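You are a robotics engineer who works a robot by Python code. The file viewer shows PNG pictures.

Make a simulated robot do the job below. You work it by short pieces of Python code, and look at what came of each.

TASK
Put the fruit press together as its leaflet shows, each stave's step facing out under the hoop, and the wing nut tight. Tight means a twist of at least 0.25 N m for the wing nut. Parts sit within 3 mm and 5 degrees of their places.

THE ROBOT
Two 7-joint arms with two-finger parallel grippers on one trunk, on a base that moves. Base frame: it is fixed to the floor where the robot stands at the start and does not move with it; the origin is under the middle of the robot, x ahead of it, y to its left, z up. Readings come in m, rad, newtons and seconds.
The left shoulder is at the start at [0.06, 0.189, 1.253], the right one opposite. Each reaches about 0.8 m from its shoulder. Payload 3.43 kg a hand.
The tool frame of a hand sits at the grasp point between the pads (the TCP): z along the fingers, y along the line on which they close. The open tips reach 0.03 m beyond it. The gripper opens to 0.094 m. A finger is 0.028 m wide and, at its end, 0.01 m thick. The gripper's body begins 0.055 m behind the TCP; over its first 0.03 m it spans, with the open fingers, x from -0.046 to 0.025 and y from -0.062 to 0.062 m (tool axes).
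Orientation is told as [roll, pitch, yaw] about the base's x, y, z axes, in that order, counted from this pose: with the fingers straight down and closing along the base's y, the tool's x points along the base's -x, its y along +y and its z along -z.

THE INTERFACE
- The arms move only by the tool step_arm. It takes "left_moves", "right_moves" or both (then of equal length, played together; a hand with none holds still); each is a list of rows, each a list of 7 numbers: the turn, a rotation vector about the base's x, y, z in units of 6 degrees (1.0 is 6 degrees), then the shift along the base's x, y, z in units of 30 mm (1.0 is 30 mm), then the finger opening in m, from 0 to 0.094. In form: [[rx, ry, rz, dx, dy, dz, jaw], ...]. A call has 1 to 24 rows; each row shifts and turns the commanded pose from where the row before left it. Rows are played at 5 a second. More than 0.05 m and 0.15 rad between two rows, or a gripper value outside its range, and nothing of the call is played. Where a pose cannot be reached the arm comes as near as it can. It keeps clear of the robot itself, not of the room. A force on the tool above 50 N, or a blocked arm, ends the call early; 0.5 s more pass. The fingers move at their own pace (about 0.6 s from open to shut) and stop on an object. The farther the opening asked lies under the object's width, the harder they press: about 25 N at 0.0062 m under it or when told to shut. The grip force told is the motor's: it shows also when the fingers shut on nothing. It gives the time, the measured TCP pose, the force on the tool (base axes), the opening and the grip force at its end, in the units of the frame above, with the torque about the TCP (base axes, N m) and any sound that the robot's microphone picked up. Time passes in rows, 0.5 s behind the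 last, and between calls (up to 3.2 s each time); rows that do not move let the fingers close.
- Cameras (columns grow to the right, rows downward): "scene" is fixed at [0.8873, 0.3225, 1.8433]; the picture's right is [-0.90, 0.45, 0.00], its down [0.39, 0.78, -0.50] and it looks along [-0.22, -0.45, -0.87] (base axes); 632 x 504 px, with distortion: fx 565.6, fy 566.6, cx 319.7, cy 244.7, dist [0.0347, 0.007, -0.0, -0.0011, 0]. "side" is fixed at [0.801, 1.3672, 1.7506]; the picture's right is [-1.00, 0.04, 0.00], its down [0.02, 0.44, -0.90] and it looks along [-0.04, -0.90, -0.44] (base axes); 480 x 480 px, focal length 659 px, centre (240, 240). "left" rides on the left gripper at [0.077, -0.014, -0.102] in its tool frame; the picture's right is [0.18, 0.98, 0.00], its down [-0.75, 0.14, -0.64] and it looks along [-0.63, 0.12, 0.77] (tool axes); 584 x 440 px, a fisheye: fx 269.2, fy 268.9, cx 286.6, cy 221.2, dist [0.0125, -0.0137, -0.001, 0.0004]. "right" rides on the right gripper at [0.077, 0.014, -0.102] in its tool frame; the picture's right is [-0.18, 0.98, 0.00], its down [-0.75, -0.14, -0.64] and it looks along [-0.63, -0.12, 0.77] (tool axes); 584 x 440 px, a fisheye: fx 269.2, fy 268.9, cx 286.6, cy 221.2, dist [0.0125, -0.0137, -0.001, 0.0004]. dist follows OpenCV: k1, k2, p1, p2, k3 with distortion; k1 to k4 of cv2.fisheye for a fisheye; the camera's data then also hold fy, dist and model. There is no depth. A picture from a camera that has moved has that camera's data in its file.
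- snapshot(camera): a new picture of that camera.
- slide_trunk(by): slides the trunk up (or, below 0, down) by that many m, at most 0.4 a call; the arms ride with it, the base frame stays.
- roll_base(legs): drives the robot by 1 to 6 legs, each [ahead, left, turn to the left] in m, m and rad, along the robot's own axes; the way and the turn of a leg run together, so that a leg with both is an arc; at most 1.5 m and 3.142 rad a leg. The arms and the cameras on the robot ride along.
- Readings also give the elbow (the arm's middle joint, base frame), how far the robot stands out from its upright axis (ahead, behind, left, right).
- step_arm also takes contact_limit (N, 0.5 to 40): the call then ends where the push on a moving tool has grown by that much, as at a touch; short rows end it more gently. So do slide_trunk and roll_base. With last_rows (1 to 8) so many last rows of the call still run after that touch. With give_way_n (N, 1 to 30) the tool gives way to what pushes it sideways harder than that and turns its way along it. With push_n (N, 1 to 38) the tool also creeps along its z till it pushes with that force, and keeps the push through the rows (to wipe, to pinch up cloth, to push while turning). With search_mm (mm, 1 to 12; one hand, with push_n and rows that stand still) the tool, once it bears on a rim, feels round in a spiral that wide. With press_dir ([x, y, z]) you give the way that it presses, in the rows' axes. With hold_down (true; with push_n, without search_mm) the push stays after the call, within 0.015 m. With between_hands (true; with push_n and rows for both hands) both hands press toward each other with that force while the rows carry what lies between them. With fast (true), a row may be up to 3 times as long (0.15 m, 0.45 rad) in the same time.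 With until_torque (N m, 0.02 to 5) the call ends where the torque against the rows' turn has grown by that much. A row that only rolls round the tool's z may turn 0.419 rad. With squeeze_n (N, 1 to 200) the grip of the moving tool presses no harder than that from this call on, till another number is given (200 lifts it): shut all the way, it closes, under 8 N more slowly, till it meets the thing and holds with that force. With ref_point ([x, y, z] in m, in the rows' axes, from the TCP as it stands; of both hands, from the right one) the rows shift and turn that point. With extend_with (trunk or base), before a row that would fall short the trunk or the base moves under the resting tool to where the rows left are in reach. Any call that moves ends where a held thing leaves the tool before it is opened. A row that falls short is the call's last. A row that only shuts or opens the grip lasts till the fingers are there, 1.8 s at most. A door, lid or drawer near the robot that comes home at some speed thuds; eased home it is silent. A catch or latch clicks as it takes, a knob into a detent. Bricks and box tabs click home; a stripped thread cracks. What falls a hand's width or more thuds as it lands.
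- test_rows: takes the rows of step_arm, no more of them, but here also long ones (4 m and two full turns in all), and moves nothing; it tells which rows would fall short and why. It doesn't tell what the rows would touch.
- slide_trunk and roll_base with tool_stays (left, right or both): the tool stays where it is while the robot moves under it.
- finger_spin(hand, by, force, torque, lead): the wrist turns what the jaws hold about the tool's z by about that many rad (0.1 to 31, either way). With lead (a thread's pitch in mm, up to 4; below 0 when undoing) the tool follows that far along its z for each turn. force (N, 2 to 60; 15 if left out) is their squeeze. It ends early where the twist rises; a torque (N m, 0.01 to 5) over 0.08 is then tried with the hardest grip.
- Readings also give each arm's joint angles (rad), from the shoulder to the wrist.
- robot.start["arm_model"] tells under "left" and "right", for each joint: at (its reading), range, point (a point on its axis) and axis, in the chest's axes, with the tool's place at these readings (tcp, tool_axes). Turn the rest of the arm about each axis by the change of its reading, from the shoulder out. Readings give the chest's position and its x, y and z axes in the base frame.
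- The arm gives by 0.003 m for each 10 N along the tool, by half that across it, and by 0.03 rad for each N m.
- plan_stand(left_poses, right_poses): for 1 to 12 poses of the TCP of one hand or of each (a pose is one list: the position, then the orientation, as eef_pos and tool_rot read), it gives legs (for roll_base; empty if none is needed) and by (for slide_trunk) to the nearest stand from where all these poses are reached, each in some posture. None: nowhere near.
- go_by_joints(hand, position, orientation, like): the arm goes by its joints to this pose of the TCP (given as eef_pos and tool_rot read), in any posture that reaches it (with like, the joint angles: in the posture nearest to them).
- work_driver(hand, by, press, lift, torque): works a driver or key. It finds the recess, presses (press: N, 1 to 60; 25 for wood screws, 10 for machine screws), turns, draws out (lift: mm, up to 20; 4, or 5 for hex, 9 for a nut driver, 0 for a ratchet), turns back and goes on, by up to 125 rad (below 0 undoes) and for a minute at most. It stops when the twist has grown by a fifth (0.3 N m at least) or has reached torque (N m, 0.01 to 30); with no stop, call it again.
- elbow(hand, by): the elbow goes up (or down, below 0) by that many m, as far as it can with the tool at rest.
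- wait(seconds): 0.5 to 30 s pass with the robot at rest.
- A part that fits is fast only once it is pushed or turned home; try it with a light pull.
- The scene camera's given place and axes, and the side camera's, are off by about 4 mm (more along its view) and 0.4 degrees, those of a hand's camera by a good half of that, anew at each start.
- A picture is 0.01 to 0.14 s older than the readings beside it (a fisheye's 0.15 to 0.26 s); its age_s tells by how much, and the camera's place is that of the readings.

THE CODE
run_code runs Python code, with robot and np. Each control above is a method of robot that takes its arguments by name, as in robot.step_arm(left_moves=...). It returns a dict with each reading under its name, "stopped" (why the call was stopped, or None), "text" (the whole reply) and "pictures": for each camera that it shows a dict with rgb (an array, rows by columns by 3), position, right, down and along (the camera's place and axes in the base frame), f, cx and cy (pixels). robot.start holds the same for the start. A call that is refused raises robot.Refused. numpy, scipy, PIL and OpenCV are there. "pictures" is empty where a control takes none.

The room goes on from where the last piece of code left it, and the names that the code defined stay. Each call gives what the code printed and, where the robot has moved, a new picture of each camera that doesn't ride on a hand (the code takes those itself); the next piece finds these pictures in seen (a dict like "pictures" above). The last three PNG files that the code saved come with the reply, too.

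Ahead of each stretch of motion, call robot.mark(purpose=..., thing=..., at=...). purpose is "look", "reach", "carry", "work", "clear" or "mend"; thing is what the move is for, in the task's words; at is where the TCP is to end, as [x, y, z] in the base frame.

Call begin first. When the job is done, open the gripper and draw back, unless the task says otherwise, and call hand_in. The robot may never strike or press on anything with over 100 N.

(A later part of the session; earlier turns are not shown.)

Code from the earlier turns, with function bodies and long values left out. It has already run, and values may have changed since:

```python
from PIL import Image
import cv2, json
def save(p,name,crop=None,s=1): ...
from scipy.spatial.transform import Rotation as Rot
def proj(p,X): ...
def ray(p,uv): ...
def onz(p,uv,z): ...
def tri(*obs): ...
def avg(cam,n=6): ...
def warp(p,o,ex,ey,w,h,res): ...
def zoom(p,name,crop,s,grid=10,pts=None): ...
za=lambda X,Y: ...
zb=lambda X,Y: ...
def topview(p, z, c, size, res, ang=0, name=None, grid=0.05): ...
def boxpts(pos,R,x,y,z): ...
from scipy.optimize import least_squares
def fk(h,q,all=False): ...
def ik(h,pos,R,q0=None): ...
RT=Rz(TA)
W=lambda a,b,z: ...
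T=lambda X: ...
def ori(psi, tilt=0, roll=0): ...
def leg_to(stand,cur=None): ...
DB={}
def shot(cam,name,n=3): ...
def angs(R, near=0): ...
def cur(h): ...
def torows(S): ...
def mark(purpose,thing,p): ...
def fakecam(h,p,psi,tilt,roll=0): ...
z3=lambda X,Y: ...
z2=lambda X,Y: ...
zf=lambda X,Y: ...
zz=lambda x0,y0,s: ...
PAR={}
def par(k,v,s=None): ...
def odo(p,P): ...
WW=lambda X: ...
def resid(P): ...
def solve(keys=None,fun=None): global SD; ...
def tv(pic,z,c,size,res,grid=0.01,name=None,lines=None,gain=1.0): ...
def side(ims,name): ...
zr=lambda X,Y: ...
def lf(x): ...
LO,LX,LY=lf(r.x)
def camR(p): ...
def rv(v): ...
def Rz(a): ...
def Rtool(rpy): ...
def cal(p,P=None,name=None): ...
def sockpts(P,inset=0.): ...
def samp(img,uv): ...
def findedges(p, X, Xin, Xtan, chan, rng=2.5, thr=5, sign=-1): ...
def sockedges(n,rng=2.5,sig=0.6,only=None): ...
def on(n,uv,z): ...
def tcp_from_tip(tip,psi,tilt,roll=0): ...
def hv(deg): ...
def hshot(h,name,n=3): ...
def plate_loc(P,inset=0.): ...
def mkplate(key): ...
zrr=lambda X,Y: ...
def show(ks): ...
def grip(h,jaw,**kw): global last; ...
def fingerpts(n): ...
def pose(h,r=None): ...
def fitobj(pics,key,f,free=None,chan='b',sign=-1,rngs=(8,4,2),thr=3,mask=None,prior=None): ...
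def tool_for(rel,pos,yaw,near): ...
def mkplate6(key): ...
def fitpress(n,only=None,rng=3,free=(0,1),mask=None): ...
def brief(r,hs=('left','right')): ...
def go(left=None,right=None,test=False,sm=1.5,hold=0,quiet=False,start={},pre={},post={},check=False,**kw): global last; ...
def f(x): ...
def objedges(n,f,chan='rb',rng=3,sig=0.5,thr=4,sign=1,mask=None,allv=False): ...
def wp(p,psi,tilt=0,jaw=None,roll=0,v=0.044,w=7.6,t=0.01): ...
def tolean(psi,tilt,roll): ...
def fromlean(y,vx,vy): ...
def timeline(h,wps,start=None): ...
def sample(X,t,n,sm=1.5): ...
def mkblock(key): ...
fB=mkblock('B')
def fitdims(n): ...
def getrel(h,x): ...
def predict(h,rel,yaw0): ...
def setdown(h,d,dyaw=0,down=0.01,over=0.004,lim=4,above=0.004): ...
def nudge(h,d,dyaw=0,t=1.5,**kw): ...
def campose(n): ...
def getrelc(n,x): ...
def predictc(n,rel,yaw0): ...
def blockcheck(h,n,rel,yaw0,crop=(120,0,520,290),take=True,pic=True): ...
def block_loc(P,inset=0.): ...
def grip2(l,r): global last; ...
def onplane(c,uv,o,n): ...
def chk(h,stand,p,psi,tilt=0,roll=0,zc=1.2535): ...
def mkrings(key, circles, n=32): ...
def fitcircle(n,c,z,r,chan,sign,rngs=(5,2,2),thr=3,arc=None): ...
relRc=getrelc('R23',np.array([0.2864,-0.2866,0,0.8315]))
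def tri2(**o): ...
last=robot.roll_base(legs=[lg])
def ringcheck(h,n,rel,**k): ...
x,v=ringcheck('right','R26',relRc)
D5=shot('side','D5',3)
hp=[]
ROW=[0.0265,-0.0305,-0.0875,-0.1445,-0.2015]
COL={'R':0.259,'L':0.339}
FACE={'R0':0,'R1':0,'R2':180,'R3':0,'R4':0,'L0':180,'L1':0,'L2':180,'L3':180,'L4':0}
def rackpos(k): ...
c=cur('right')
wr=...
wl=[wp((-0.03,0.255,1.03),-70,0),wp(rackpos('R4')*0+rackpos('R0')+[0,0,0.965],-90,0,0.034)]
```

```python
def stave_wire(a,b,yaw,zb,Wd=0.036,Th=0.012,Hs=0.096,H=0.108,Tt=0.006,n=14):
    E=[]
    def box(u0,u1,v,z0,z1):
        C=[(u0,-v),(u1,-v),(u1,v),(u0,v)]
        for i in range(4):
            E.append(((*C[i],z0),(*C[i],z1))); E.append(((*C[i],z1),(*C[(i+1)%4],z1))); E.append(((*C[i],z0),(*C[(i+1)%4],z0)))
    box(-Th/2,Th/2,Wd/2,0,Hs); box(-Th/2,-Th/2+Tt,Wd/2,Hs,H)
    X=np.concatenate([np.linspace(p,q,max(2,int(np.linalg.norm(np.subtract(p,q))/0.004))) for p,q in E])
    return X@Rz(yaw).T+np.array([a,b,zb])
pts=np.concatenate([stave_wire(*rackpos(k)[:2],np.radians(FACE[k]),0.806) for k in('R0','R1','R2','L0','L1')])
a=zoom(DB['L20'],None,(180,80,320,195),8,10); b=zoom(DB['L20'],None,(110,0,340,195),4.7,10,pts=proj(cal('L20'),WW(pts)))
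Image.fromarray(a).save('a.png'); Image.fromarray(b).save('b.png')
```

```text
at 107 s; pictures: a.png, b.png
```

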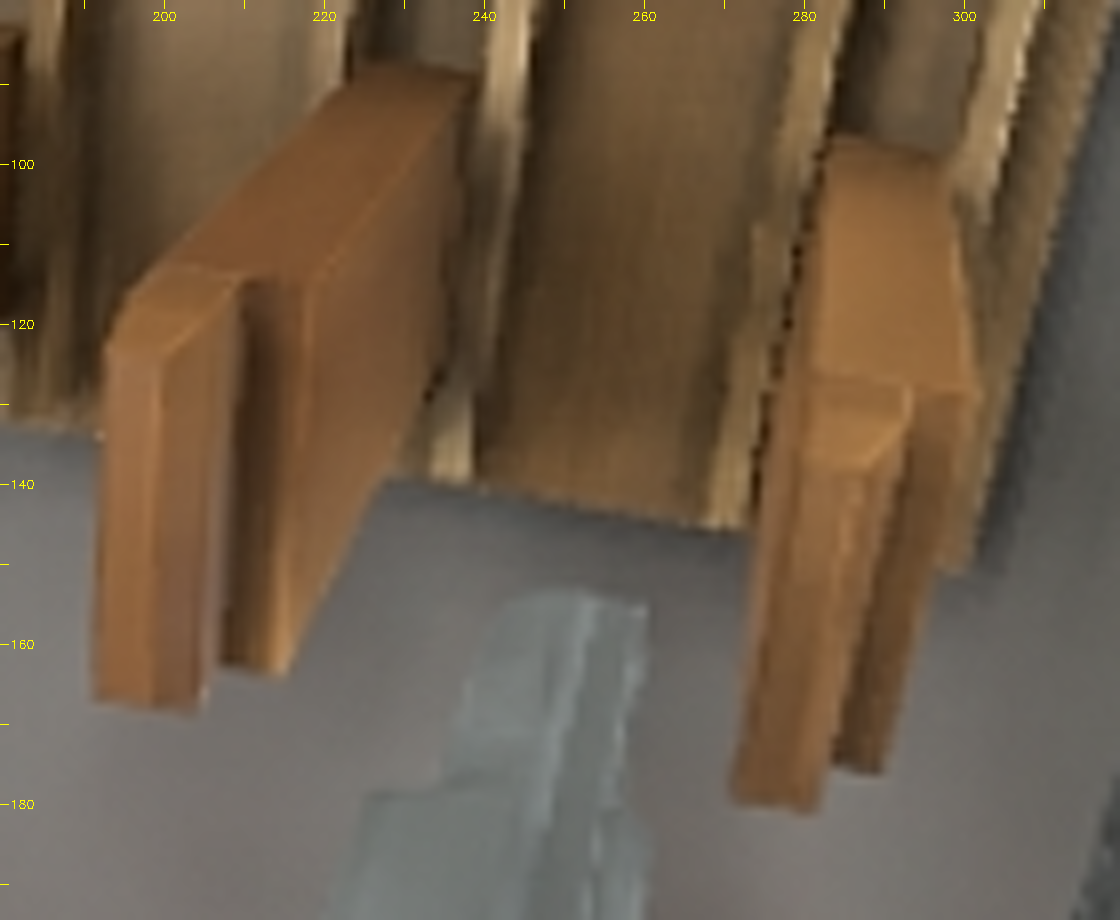

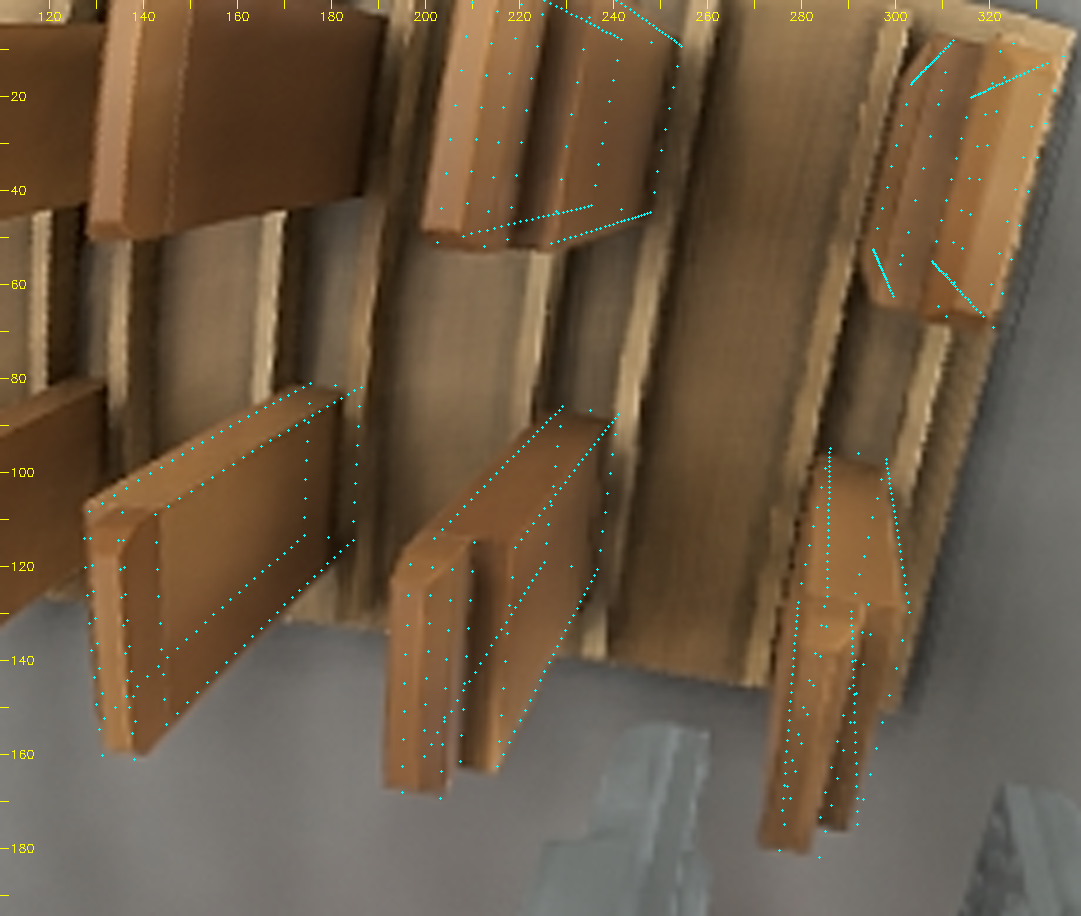

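```python
z20=zz(180,80,8)
sh=np.array([on('L20',z20(*q),0.902) for q in[(884,771),(978,392),(805,378)]]); print(np.round(sh*1000,1))
print('R1',np.round(np.array([on('L20',z20(*q),0.902) for q in[(285,677),(312,282),(165,265)]])*1000,1))
print('bottom',np.round(np.array([on('L20',z20(*q),0.806) for q in[(833,135),(945,152),(358,58),(470,75)]])*1000,1))
def tooloff(h,n):
    # TCP as implied by the (calibrated) camera of picture n
    p,R=campose(n); return p+R@TC[h]
TC={}
for h in('left','right'):
    L=[]
    for n,p in DB.items():
        if p['cam']==h: L.append(camR(p)@(p['tcp']-p['position']))
    L=np.array(L); m=L.mean(0); c=PAR[h]; TC[h]=rv(c[3:]).T@(m-c[:3]); print(h,np.round(m*1000,1),np.round(L.std(0)*1000,1),len(L))
print(tooloff('left','L20'),cur('left')[:3])
```

```text
[[ 31.2 239.8 902. ]
 [ 31.4 277.7 902. ]
 [ 17.  276.1 902. ]]
R1 [[-24.6 239.7 902. ]
 [-25.  277.9 902. ]
 [-37.8 277.9 902. ]]
bottom [[ 18.4 275.  806. ]
 [ 32.4 275.6 806. ]
 [-41.5 275.7 806. ]
 [-27.2 275.3 806. ]]
left [  0.4  -6.  128.7] [1.1 1.2 1.1] 22
right [  0.8  -5.1 128.8] [1.1 1.1 0.9] 28
[0.0253 0.2555 0.9665] [0.0248 0.257  0.9652]
at 107 s; pictures: none, as the robot has not moved
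```

```python
c=cur('left')
go([wp(c[:3]+[-0.0005,0.0022,-0.02],-90.3,0,v=0.025),wp(c[:3]+[-0.0005,0.0022,-0.0485],-90.3,0,v=0.025)],None,post={'left':0.0},sm=1.2)
hshot('left','L21')
zoom(DB['L21'],'a.png',(220,80,360,240),6,10); print(tooloff('left','L21'))
```

```text
left p [ 27.3 259.3 918.2] ang [-90.2  -0.2  -0. ] F [-1.2 -0.  -0.2] M [-0.01 -0.02  0.02] w 0.0131 g 25.0 q [ 0.2   0.96  0.32  1.45  0.01  0.41 -1.79]
t 109.1 stopped: None |  | chest z 1.2567
  err left [ 2.9  0.1  1.5  0.1 -0.2 -0. ] 4 rows 
[0.0265 0.2583 0.9176]
at 109 s; pictures: scene, side, a.png
```

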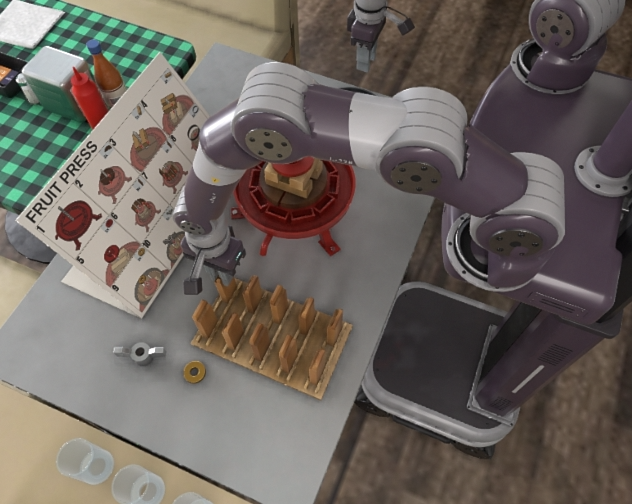

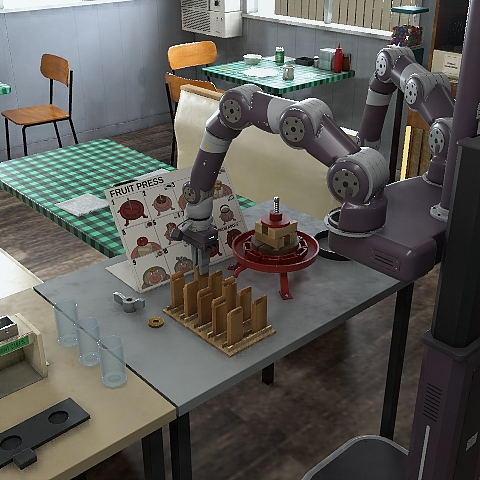

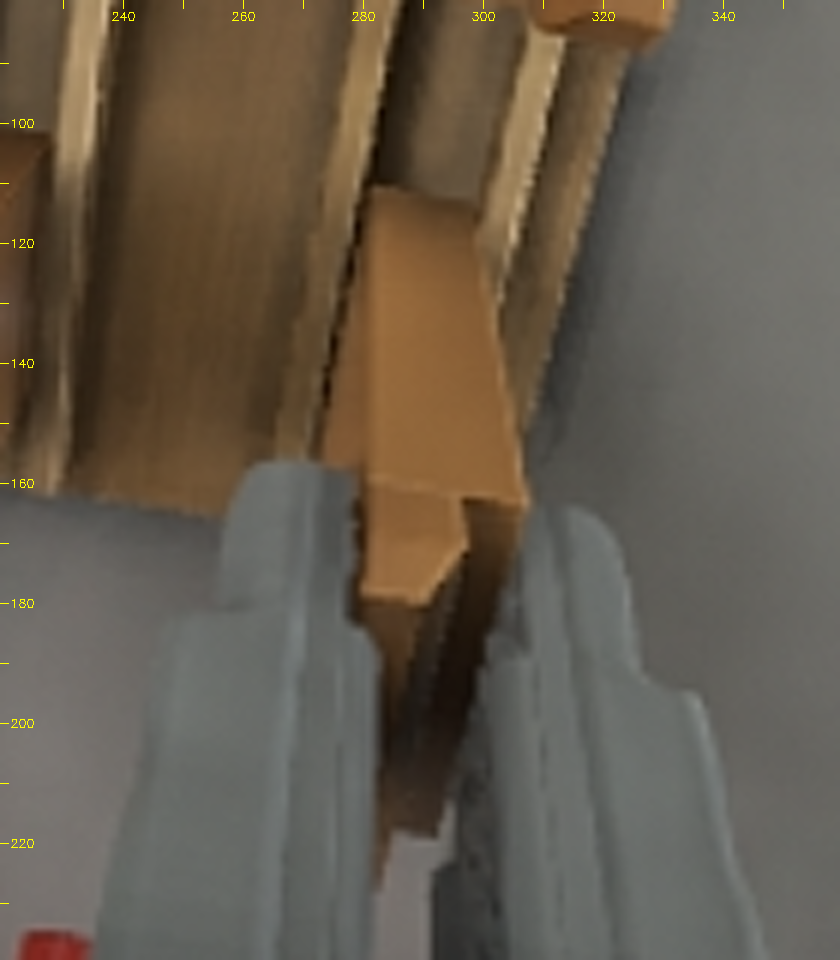

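```python
def sockview(n,v,th,z=None,size=(0.056,0.034),res=0.00008,gain=1.5):
    p=cal(n); u=hv(th+np.degrees(v[2])); t=np.cross([0,0,1.],u); c=np.array([v[0],v[1],v[3] if z is None else z])+u*0.0788
    o=WW(c+u*size[1]/2+t*size[0]/2); im=warp(p,o,-RT@t,-RT@u,size[0],size[1],res); im=(255*(im/255.)**(1/gain)).astype(np.uint8).copy()
    for s in(-1,1):
        for k in np.linspace(-1,1,15):
            cv2.circle(im,(int((size[0]/2+k*0.019)/res),int((size[1]/2+s*0.007)/res)),1,(0,255,255),-1); cv2.circle(im,(int((size[0]/2+s*0.019)/res),int((size[1]/2+k*0.007)/res)),1,(0,255,255),-1)
    return im
v12=fitpress('L12',free=(0,1,2,3)); v6=fitpress('R6',free=(0,1,2,3)); v16=fitpress('L16',free=(0,1,2,3))
r1=np.hstack([sockview('L12',v12,-90),sockview('L12',v12,-126)]); r2=np.hstack([sockview('L12',v12,-162),sockview('R6',v6,18)])
Image.fromarray(np.vstack([r1,r2])).save('a.png'); print(T(cal('L12')['position']),T(cal('R6')['position']))
```

```text
L12 press [-12.4  11.3  -6.1 899.7] n 48 med 0.31
R6 press [-11.4  14.7  -5.  901. ] n 63 med 0.21
L16 press [-11.9  13.5  -5.2 902. ] n 64 med 0.2
[-0.0737 -0.0703  1.0427] [0.0352 0.0373 1.0513]
at 109 s; pictures: a.png
```

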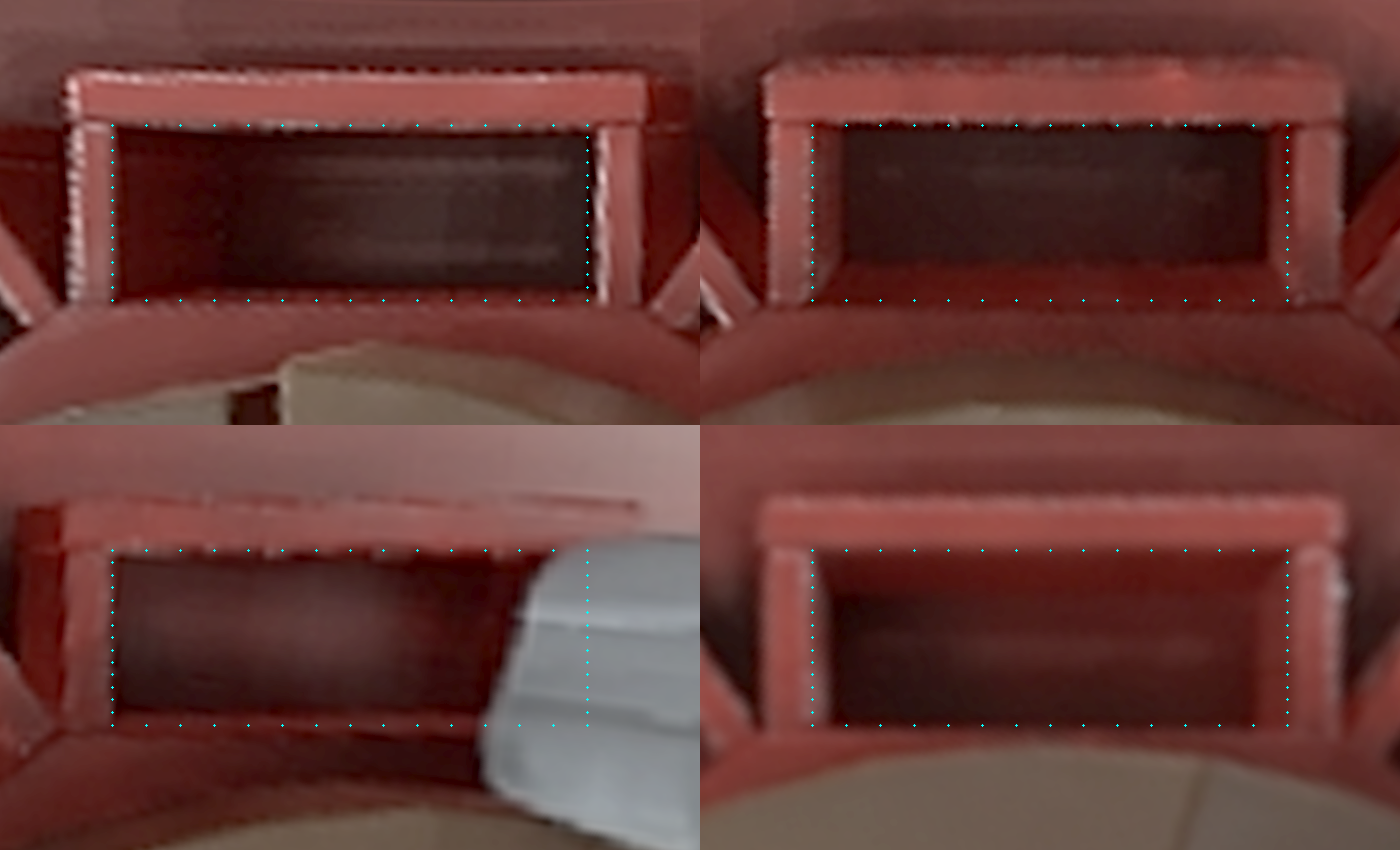

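```python
im=warp(cal('L2'),LO+LX*(0.205+0.075)+LY*0.086,LX,LY,0.03,0.024,0.00004); im2=warp(cal('L2'),LO+LX*(0.1025+0.075)+LY*0.086,LX,LY,0.03,0.024,0.00004)
side([(255*np.clip(i/170.,0,1)**0.8).astype(np.uint8) for i in(im,im2)],'a.png')
PC=np.array([-0.0118,0.0135,-0.007,0.9005]); RS=0.0787
def sock(th,r=RS,P=None):
    P=PC if P is None else P
    return np.array([P[0],P[1],0])+hv(th+np.degrees(P[2]))*r
c=cur('left'); ZH=1.0245
wl=[wp(c[:3]+[0,0,0.03],c[3],0,v=0.025),wp((0.03,0.235,1.03),-98,0),wp(sock(45,0.10)+[0,0,1.035],-115,0),wp(sock(0,0.097)+[0,0,1.035],-135,0),wp(sock(-45,0.098)+[0,0,1.035],-158,0),wp(sock(-80,0.088)+[0,0,1.03],-177,0),wp(sock(-90)+[0,0,ZH],-180.4,0,v=0.02)]
go(wl,None,test=True);
wl2=[wp(c[:3]+[0,0,0.03],c[3],0,v=0.025),wp((0.01,0.235,1.03),-98,0),wp(sock(135,0.11)+[0,0,1.035],-118,0),wp(sock(180,0.10)+[0,0,1.035],-138,0),wp(sock(-135,0.10)+[0,0,1.035],-160,0),wp(sock(-100,0.088)+[0,0,1.03],-177,0),wp(sock(-90)+[0,0,ZH],-180.4,0,v=0.02)]
go(wl2,None,test=True);
```

```text
18 rows: every row is in reach
18 rows: every row is in reach
at 109 s; pictures: scene, side, a.png
```

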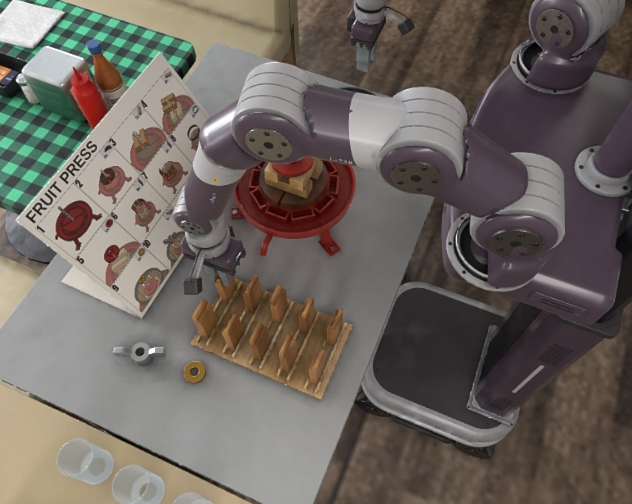

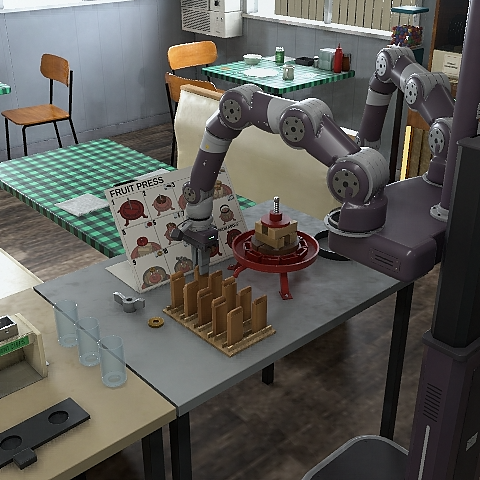

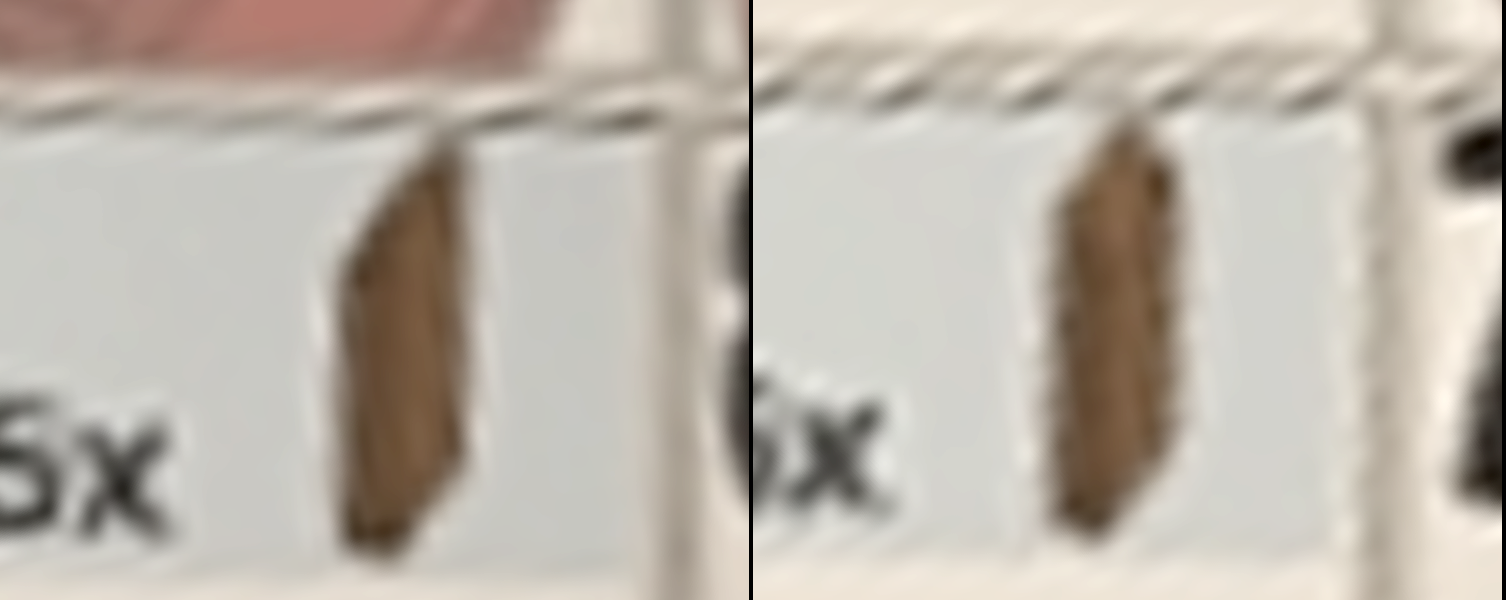

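```python
mark('carry','stave',sock(-90)+[0,0,0.995])
go(wl,None)
hshot('left','L22'); v=fitpress('L22',free=(0,1,2,3),rng=4); print(tooloff('left','L22'))
D6=shot('side','D6',3); S6=shot('scene','S6',3); hshot('right','R28')
side([zoom(DB['L22'],None,(230,80,350,240),6,10),zoom(DB['R28'],None,(470,60,584,260),4.8,10)],'a.png')
```

```text
left p [ -16.   -63.9 1024.8] ang [-180.7   -0.1   -0.4] F [ 0.5 -0.4  0.1] M [-0.02  0.03  0.03] w 0.0131 g 24.6 q [-0.55  0.74  0.27  1.5   0.01  0.63 -2.61]
t 113.0 stopped: None |  | chest z 1.2563
  err left [-3.6  1.3  0.3 -0.3 -0.1 -0.4] 18 rows 
L22 press [-11.   14.7 -20.9 901.4] n 54 med 0.26
[-0.0156 -0.0636  1.0259]
at 113 s; pictures: scene, side, a.png
```

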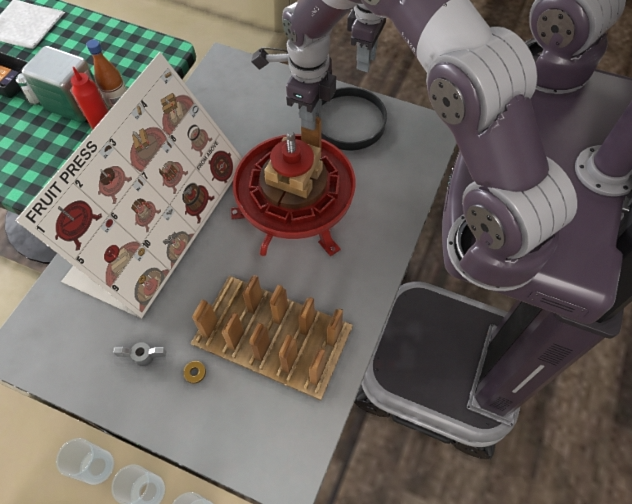

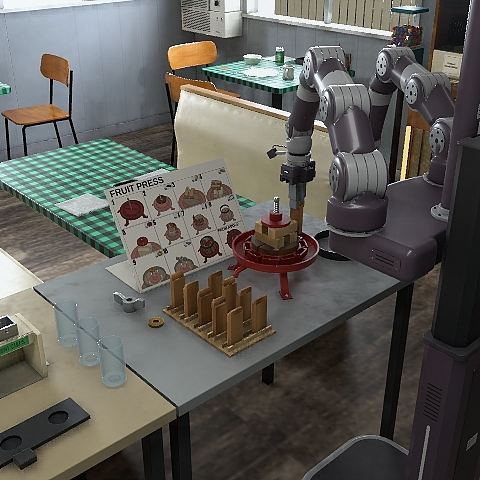

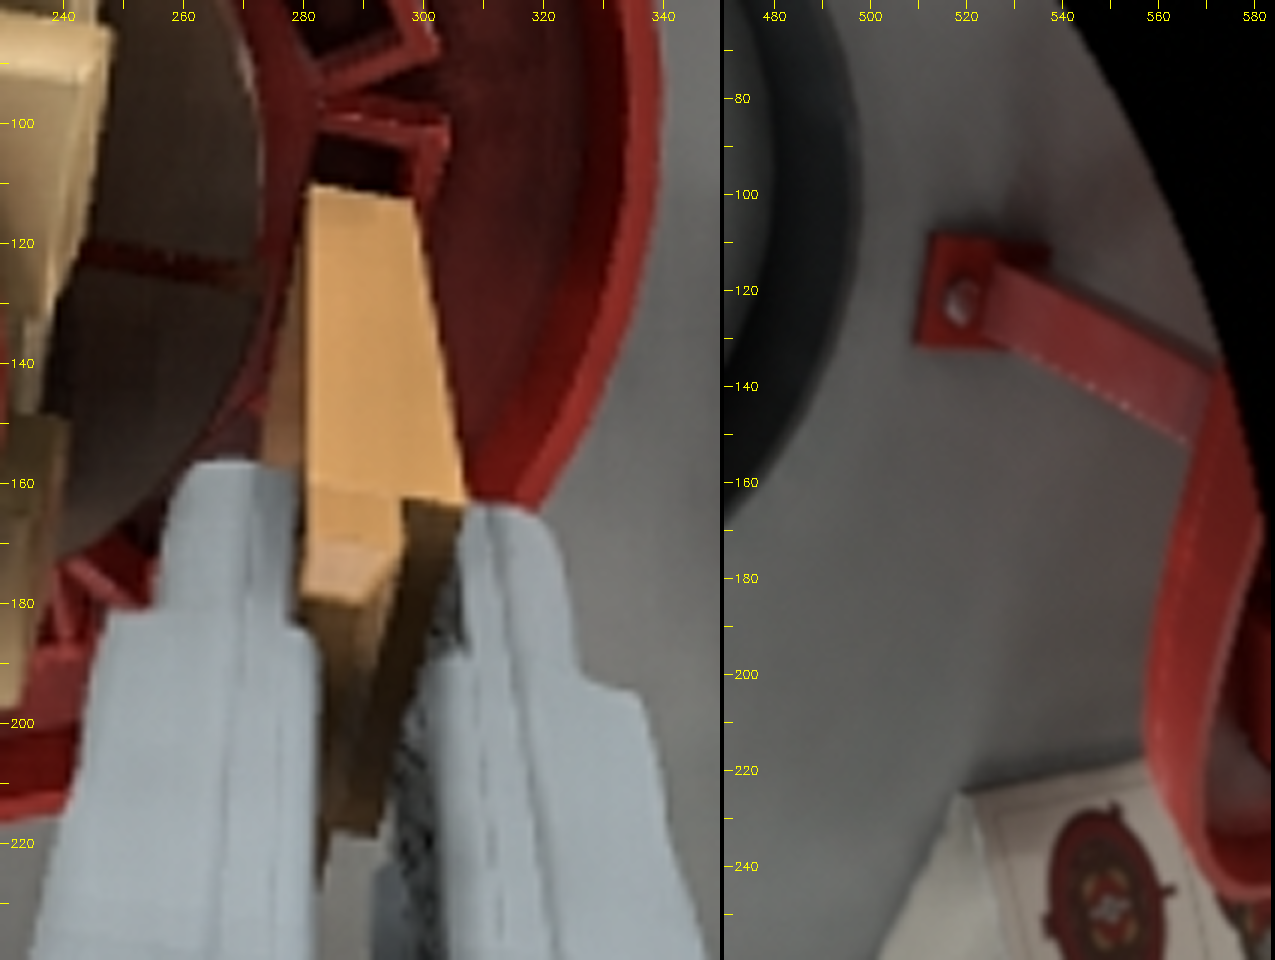

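```python
def fitline(n,p0,p1,chan,rng=2.5,sign=0,m=12,trim=0.15):
    # sub-pixel edge between two rough pixel ends; normal = left of p0->p1 rotated; returns two points on the fitted line
    rgb=DB[n]['rgb'].astype(float); ch={'r':rgb[...,0],'g':rgb[...,1],'l':rgb.mean(2),'rb':rgb[...,0]-rgb[...,2]}[chan]
    p0=np.array(p0,float);p1=np.array(p1,float)
    for rg in(rng,1.2):
        t=np.linspace(trim,1-trim,m); P=p0+(p1-p0)*t[:,None]; d=(p1-p0)/np.linalg.norm(p1-p0); nr=np.array([-d[1],d[0]])
        s=np.arange(-rg-.5,rg+.51,.1); prof=np.mean([samp(ch,P[:,None]+nr*s[None,:,None]+d*o) for o in(-.7,0,.7)],0)
        g=prof[:,10:]-prof[:,:-10]; g=np.abs(g) if sign==0 else g*sign; off=s[5:-5][g.argmax(1)]
        r=least_squares(lambda x:x[0]+x[1]*t-off,[np.median(off),0],loss='cauchy',f_scale=0.25); p0,p1=p0+nr*r.x[0],p1+nr*(r.x[0]+r.x[1])
    return p0,p1,np.median(np.abs(r.fun))
def inter(l1,l2):
    a,b=l1[:2];c,d=l2[:2]; t=np.linalg.solve(np.c_[b-a,c-d],c-a); return a+(b-a)*t[0]
z22=zz(230,80,6)
lb=fitline('L22',z22(307,185),z22(413,198),'g'); lr=fitline('L22',z22(413,198),z22(467,505),'g'); ll=fitline('L22',z22(307,185),z22(305,480),'g'); ls=fitline('L22',z22(403,497),z22(467,505),'g',m=6)
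li=fitline('L22',z22(305,190),z22(263,455),'g')
cb=np.array([inter(lb,ll),inter(lb,lr)]); cs=np.array([inter(ls,ll),inter(ls,lr)]); print(cb,cs,[round(l[2],2) for l in(lb,lr,ll,ls,li)])
for z in(0.910,0.914,0.922): 
    X=on('L22',cb,z); print(z,np.round(X*1000,1).tolist(),np.linalg.norm(X[0]-X[1]))
for z in(1.005,1.010,1.015): 
    X=on('L22',cs,z); print(z,np.round(X*1000,1).tolist(),np.linalg.norm(X[0]-X[1]))
print('inner foot edge',np.round(on('L22',np.array(li[:2]),0.914)*1000,1))
old=PAR['press'].copy(); PAR['press']=np.array([-0.011,0.0147,-0.008,0.9014]); e=sockedges('L22',3); P0=sockpts(PAR); PAR['press']=old
zoom(DB['L22'],'a.png',(80,0,350,240),5,10,pts=e[3]);
```

```text
[[280.9047 110.3625]
 [298.1655 112.4794]] [[280.6695 159.268 ]
 [307.9305 164.1288]] [np.float64(0.15), np.float64(0.15), np.float64(0.0), np.float64(0.1), np.float64(0.21)]
0.91 [[1.1, -56.7, 910.0], [1.9, -71.3, 910.0]] 0.014651407763589672
0.914 [[2.3, -56.5, 914.0], [3.1, -70.9, 914.0]] 0.014388813693711004
0.922 [[4.7, -56.2, 922.0], [5.4, -70.1, 922.0]] 0.013863625553953733
1.005 [[2.5, -57.5, 1005.0], [2.3, -72.4, 1005.0]] 0.01486377408618327
1.01 [[5.0, -57.2, 1010.0], [4.8, -71.5, 1010.0]] 0.014283971301419241
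1.015 [[7.5, -56.8, 1015.0], [7.3, -70.5, 1015.0]] 0.013704168516655275
inner foot edge [[  1.6 -57.2 914. ]
 [-40.5 -55.8 914. ]]
at 113 s; pictures: a.png
```

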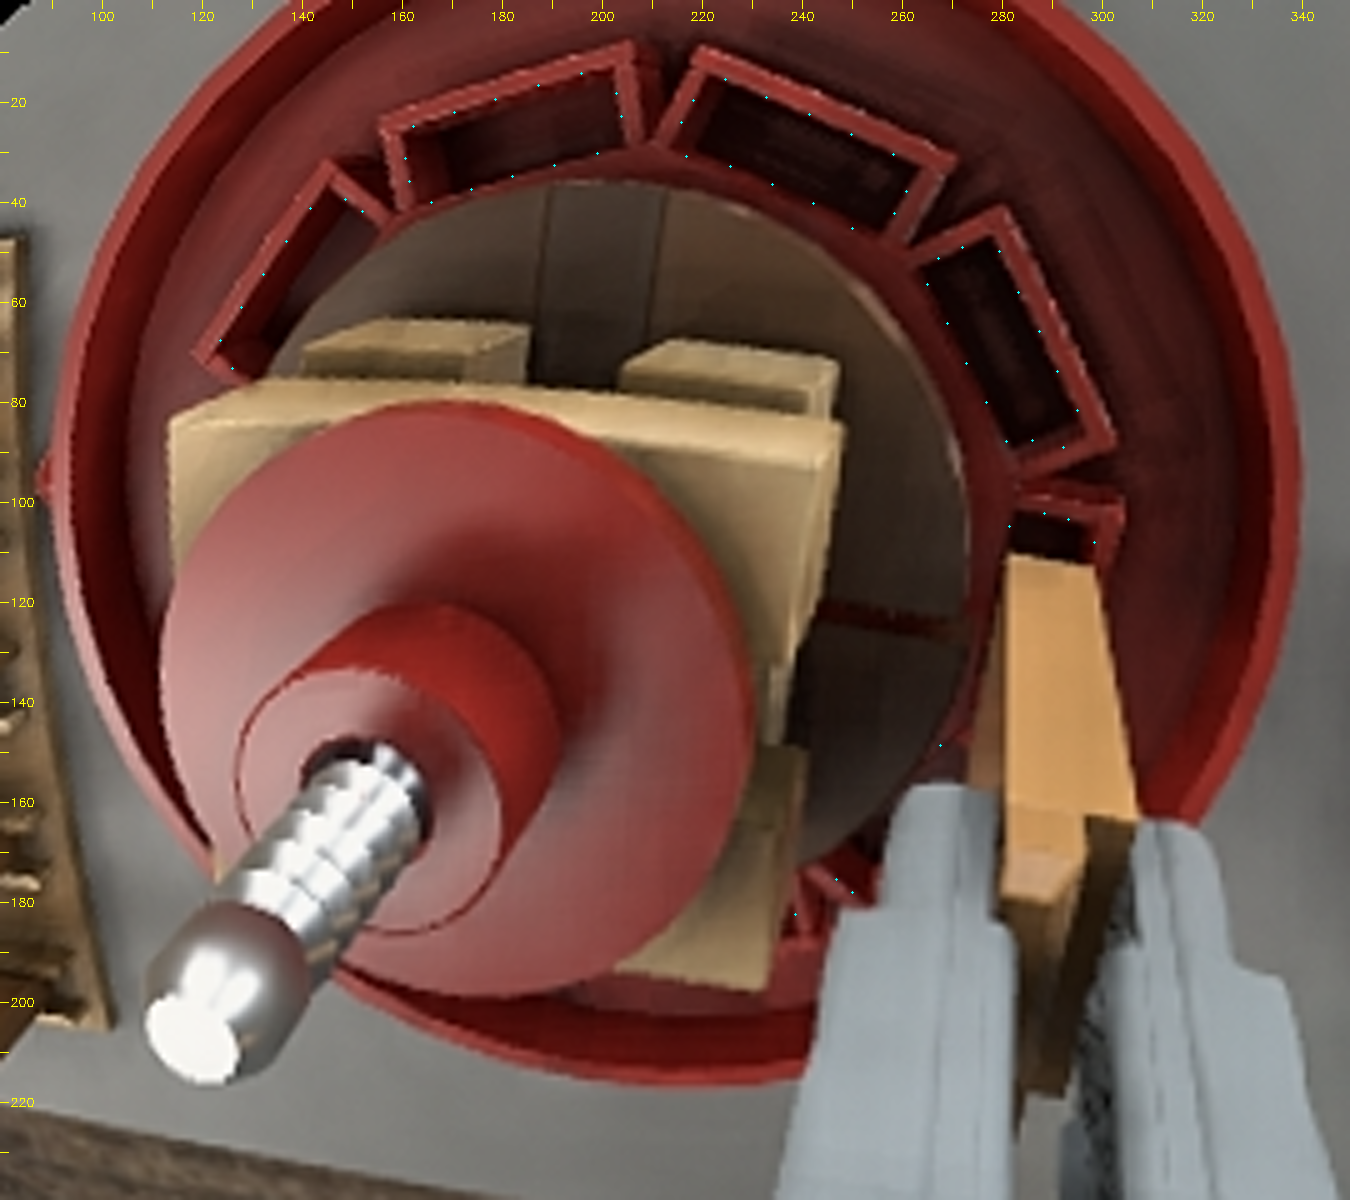

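```python
def fitpress2(n,init=None,pr=0.004):
    # robust fit of the socket ring in one picture, with weak priors on yaw and height
    c=cal(n); P=dict(PAR); old=PAR['press'].copy(); best=None; init=PC if init is None else init
    for d in[(0,0),(.003,0),(-.003,0),(0,.003),(0,-.003)]:
        v=init+np.array([d[0],d[1],0,0])
        for rg in(3,2,1.2):
            PAR['press']=v; _,f,idx,uv,nr,s=sockedges(n,rg,0.8)
            if len(idx)<6: break
            def res(x):
                P['press']=x; return np.r_[((proj(c,WW(sockpts(P)[idx]))-uv)*nr).sum(1),(x[2]-init[2])/pr*0.3,(x[3]-init[3])/0.002*0.3]
            r=least_squares(res,v,loss='cauchy',f_scale=0.4,x_scale=1e-3); v=r.x
        else:
            sc=np.sum(np.exp(-(r.fun[:-2]/0.4)**2))
            if best is None or sc>best[0]: best=(sc,v,len(idx),np.median(np.abs(r.fun)),uv)
    PAR['press']=old; print(n,'press',np.round(best[1]*1000,1),'n',best[2],'score',round(best[0],1),'med',round(best[3],2)); global LASTUV; LASTUV=best[4]; return best[1]
def camtool(h,n):
    p,R=campose(n); return p+R@TC[h],R@MC[h]
MC={}
for h in('left','right'):
    Rs=Rot.from_matrix([camR(p)@p['Rt'] for n,p in DB.items() if p['cam']==h]).mean().as_matrix(); MC[h]=rv(PAR[h][3:]).T@Rs
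def stavefoot(n,zt,x0=0.020,y0=0.0,pic=None):
    # zt: depth of the foot's visible edge below the TCP along the tool; returns the foot's centre
    p,R=camtool('left',n); c=cal(n); pj=lambda *t:proj(c,WW(p+R@np.array(t)))
    def back(uv,z):
        d=ray(c,uv)@RT; o=T(c['position']); return R.T@(o+d*(z-(o-p)@R[:,2])/(d@R[:,2])-p)
    for rg in(5,2):
        b0,b1,s0,s1=pj(x0,y0-.007,zt),pj(x0,y0+.007,zt),pj(x0,y0-.007,zt-.06),pj(x0,y0+.007,zt-.06)
        lb=fitline(n,b0,b1,'g',rg,1,m=8,trim=.25); lr=fitline(n,b1,s1,'g',min(rg,3),1,trim=.08)
        q=back(inter(lb,lr),zt); mid=back((lb[0]+lb[1])/2,zt); x0,y0=mid[0],q[1]-0.0071
    ll=fitline(n,pj(x0,y0-.007,zt),pj(x0,y0-.007,zt-.06),'g',1.5,-1,trim=.08); ql=back(inter(lb,ll),zt)
    top=back(lr[1],zt-.06)
    print('foot in tool: x',round(x0*1e3,1),'y',round(y0*1e3,1),'thick',round((q[1]-ql[1])*1e3,1),'y up',round((top[1]-.0071)*1e3,1),'res',round(lb[2],2),round(lr[2],2))
    global FOOTUV; FOOTUV=np.array([*lb[:2],*lr[:2],*ll[:2]])
    return p+R@np.array([x0-0.019,y0,zt]),R
ZE=0.8135
zt=camtool('left','L21')[0][2]-ZE
v=fitpress2('L22'); ft,R=stavefoot('L22',zt); s=sock(-90,P=v); print(zt,ft,s,ft[2]-v[3]); print(angs(R,-180))
print('socket end edge',on('L22',np.array(fitline('L22',(283,101.5),(297,103.3),'r')[:2]),v[3]))
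```

```text
L22 press [-11.   14.7 -20.9 901.5] n 48 score 33.6 med 0.18
foot in tool: x 20.7 y -1.2 thick 14.2 y up -0.3 res 0.1 0.15
0.10413158654525456 [-0.0141 -0.063   0.9217] [-0.0127 -0.0639  0.    ] 0.020265044449663483
(np.float64(-180.57553400358097), np.float64(-0.1251074290083885), np.float64(-0.3709719319984723))
socket end edge [[ 0.0075 -0.0573  0.9015]
 [ 0.0067 -0.0696  0.9015]]
at 113 s; pictures: none, as the robot has not moved
```

```python
c=cur('left'); d=np.array([0.0017,-0.0009,0]); z0=camtool('left','L22')[0][2]
go([wp(c[:3]+d+[0,0,-0.007],c[3]-0.6,c[4],roll=c[5],v=0.005),wp(c[:3]+d+[0,0,-0.036],c[3]-0.6,c[4],roll=c[5],v=0.004)],None,contact_limit=7,sm=0.6)
hshot('left','L23'); v=fitpress2('L23',v); ft,R=stavefoot('L23',zt); print(ft-sock(-90,P=v)-[0,0,v[3]],'sank',z0-camtool('left','L23')[0][2],camtool('left','L23')[0][2]-v[3])
zoom(DB['L23'],'a.png',(230,80,350,240),4,10);
```

```text
left p [-11.7 -65.5 989.3] ang [-181.     0.8   -0.3] F [ 0.9 -0.9  0.1] M [-0.04 -0.1   0.  ] w 0.0131 g 24.6 q [-0.56  0.81  0.3   1.46 -0.01  0.56 -2.6 ]
t 115.9 stopped: stopped in row 10 (left hand): the force on the tool changed by as much as was asked; the commanded pose now lies on the row's line, as far along as the tool got |  | chest z 1.2562
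  err left [ 2.6 -0.7  0.5  0.3  0.9  0.1] 10 rows 
L23 press [ -9.9  12.2  -8.7 900.5] n 46 score 31.4 med 0.2
foot in tool: x 17.1 y 0.4 thick 15.2 y up 1.0 res 0.1 0.15
[-0.0038 -0.001  -0.0152] sank 0.036428070941696866 0.08896232965971251
at 116 s; pictures: scene, side, a.png
```

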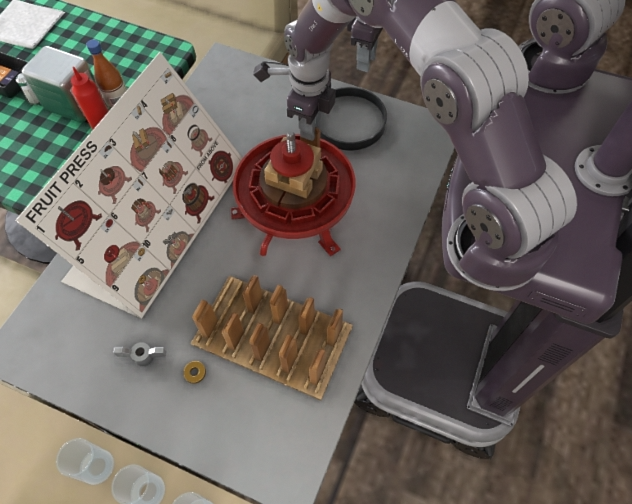

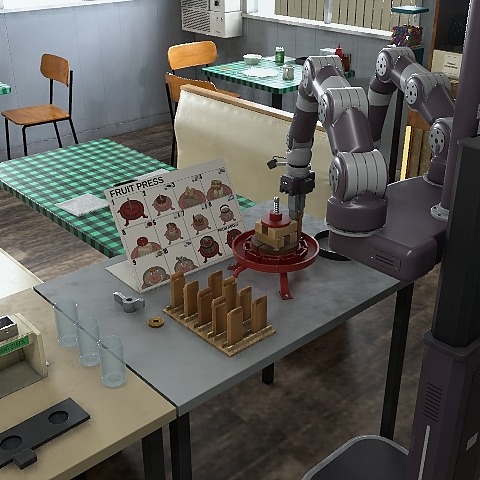

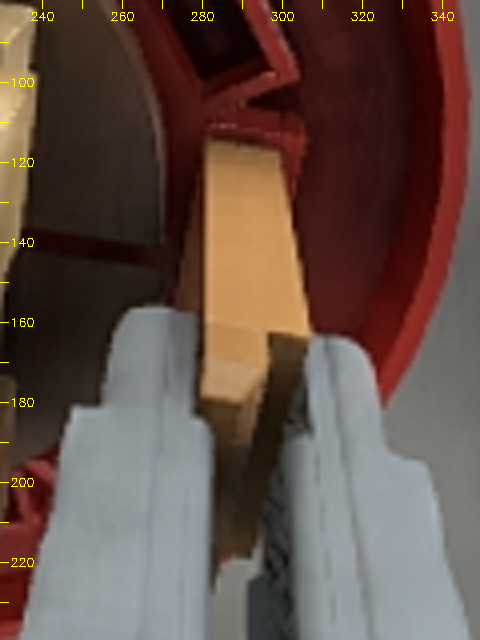

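```python
mark('work','stave',cur('left')[:3])
nudge('left',(0,0,-0.004),t=2.5,contact_limit=14)
hshot('left','L24'); v=fitpress2('L24',v); print(camtool('left','L24')[0][2]-v[3])
zoom(DB['L24'],'a.png',(230,80,350,240),4,10);
```

```text
left p [-10.5 -65.3 989.1] ang [-181.5    0.2    0.1] F [ 2.6 -0.1  9.7] M [-0.03  0.03  0.02] w 0.0131 g 24.6 q [-0.56  0.83  0.29  1.44 -0.    0.58 -2.61]
t 116.7 stopped: None |  | chest z 1.2565
  err left [ 1.2  0.2  3.8 -0.6 -0.6  0.3] 3 rows 
L24 press [-10.6  11.9  -8.  900. ] n 47 score 30.7 med 0.17
0.08884762206157082
at 117 s; pictures: scene, side, a.png
```

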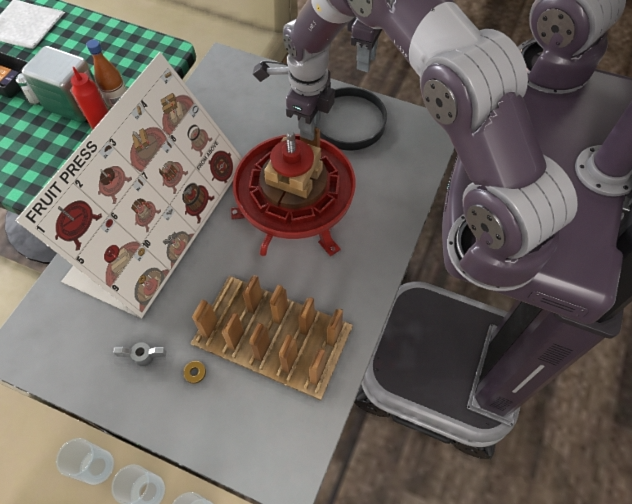

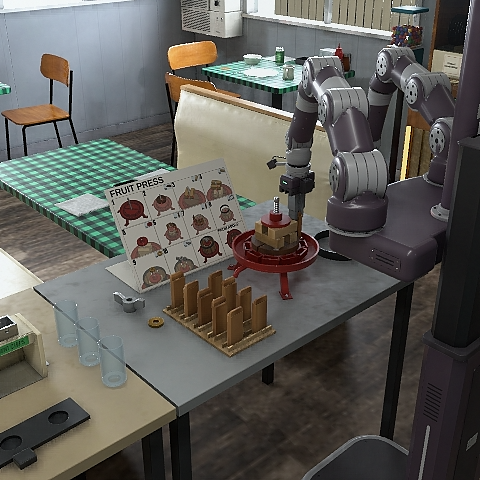

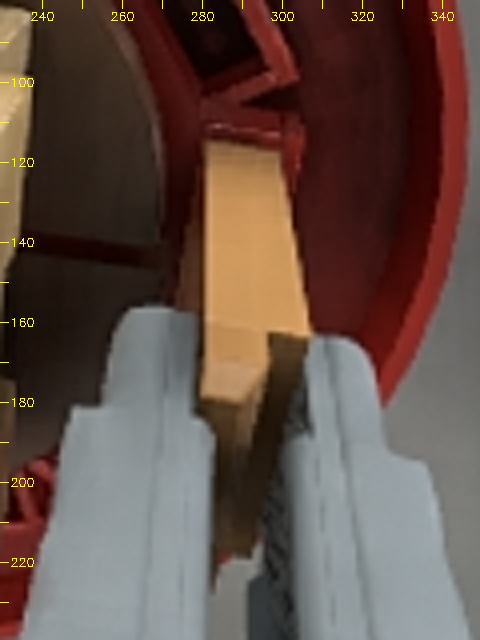

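```python
ROW=[0.0253,-0.0317,-0.0887,-0.1457,-0.2027]
def rackpos(k):
    r=int(k[1]); return np.array([ROW[r]+(0.0005 if k[0]=='L' else 0),COL[k[0]]+0.0004*r,0])
PC=np.array([-0.0113,0.0135,-0.008,0.9005])
def truepose(h,n,v):
    p,R=camtool(h,n); c=cur(h); p=p-np.array([v[0]-PC[0],v[1]-PC[1],v[3]-PC[3]])
    return np.r_[p,c[3:]]
def fetch(k,zg,s0,openw,up=0.0):
    global ZG
    g=rackpos(k)+[0,0,zg]; p0=s0[:3]
    w=[wp(p0+[0,0,0.036],s0[3],0,t=1.5)]
    # arc over the spindle only where the way passes near it
    d=g[:2]-p0[:2]; s=np.clip((PC[:2]-p0[:2])@d/(d@d),0,1); near=np.linalg.norm(p0[:2]+s*d-PC[:2])<0.06
    if near and s>0.02:
        m=p0[:2]+d*max(s-0.045/np.linalg.norm(d),0.05); m2=p0[:2]+d*(s+0.05/np.linalg.norm(d))
        w+=[wp((*m,1.092),s0[3]+(-90-s0[3])*0.2,0,0.034),wp((*m2,1.092),s0[3]+(-90-s0[3])*0.5,0)]
    else:
        m=p0[:2]+d*0.3; w+=[wp((*m,1.04),s0[3]+(-90-s0[3])*0.35,0,0.034)]
    m3=g[:2]-d/np.linalg.norm(d)*0.03
    w+=[wp((*m3,1.0),-90.4+(s0[3]+90)*0.05,0,0.034),wp(g+[0,0,0.045],-90.4,0),wp(g,-90.4,0,v=0.025)]
    mark('reach','stave',g)
    if up: nudge('left',(0,0,up),t=0.5,quiet=True,post={'left':openw}); go(w,None,check=True,start={'left':s0},post={'left':0.0},sm=1.2)
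    else: go(w,None,check=True,start={'left':s0},pre={'left':openw},post={'left':0.0},sm=1.2)
    n='G'+k; hshot('left',n); p,R=camtool('left',n); ZG=(2*zg+p[2]+cur('left')[2])/4
    print('grip z',round(ZG,4),'cam',np.round(p*1000,1))
    assert last['stopped'] is None and 0.012<last['left_gripper_width']<0.0145
    return n
s0=truepose('left','L24',v); print(s0)
n=fetch('R1',0.926,s0,0.028,up=0.0035)
side([zoom(DB[n],None,(230,80,350,240),4,10),zoom(DB['L21'],None,(230,80,350,240),4,10)],'a.png')
```

```text
[  -0.0143   -0.0659    0.9893 -181.5369    0.1719    0.0573    0.    ]
left p [-28.6 260.  925.3] ang [-90.1  -0.3  -0.2] F [0.2 0.4 0.3] M [ 0.01 -0.01 -0.05] w 0.013 g 25.0 q [ 0.23  0.78  0.49  1.61  0.02  0.26 -1.83]
t 122.0 stopped: None |  | chest z 1.2549
  err left [ 3.1  0.6 -0.7  0.3 -0.3 -0.2] 17 rows 
grip z 0.9259 cam [-29.9 259.2 926.5]
at 122 s; pictures: scene, side, a.png
```

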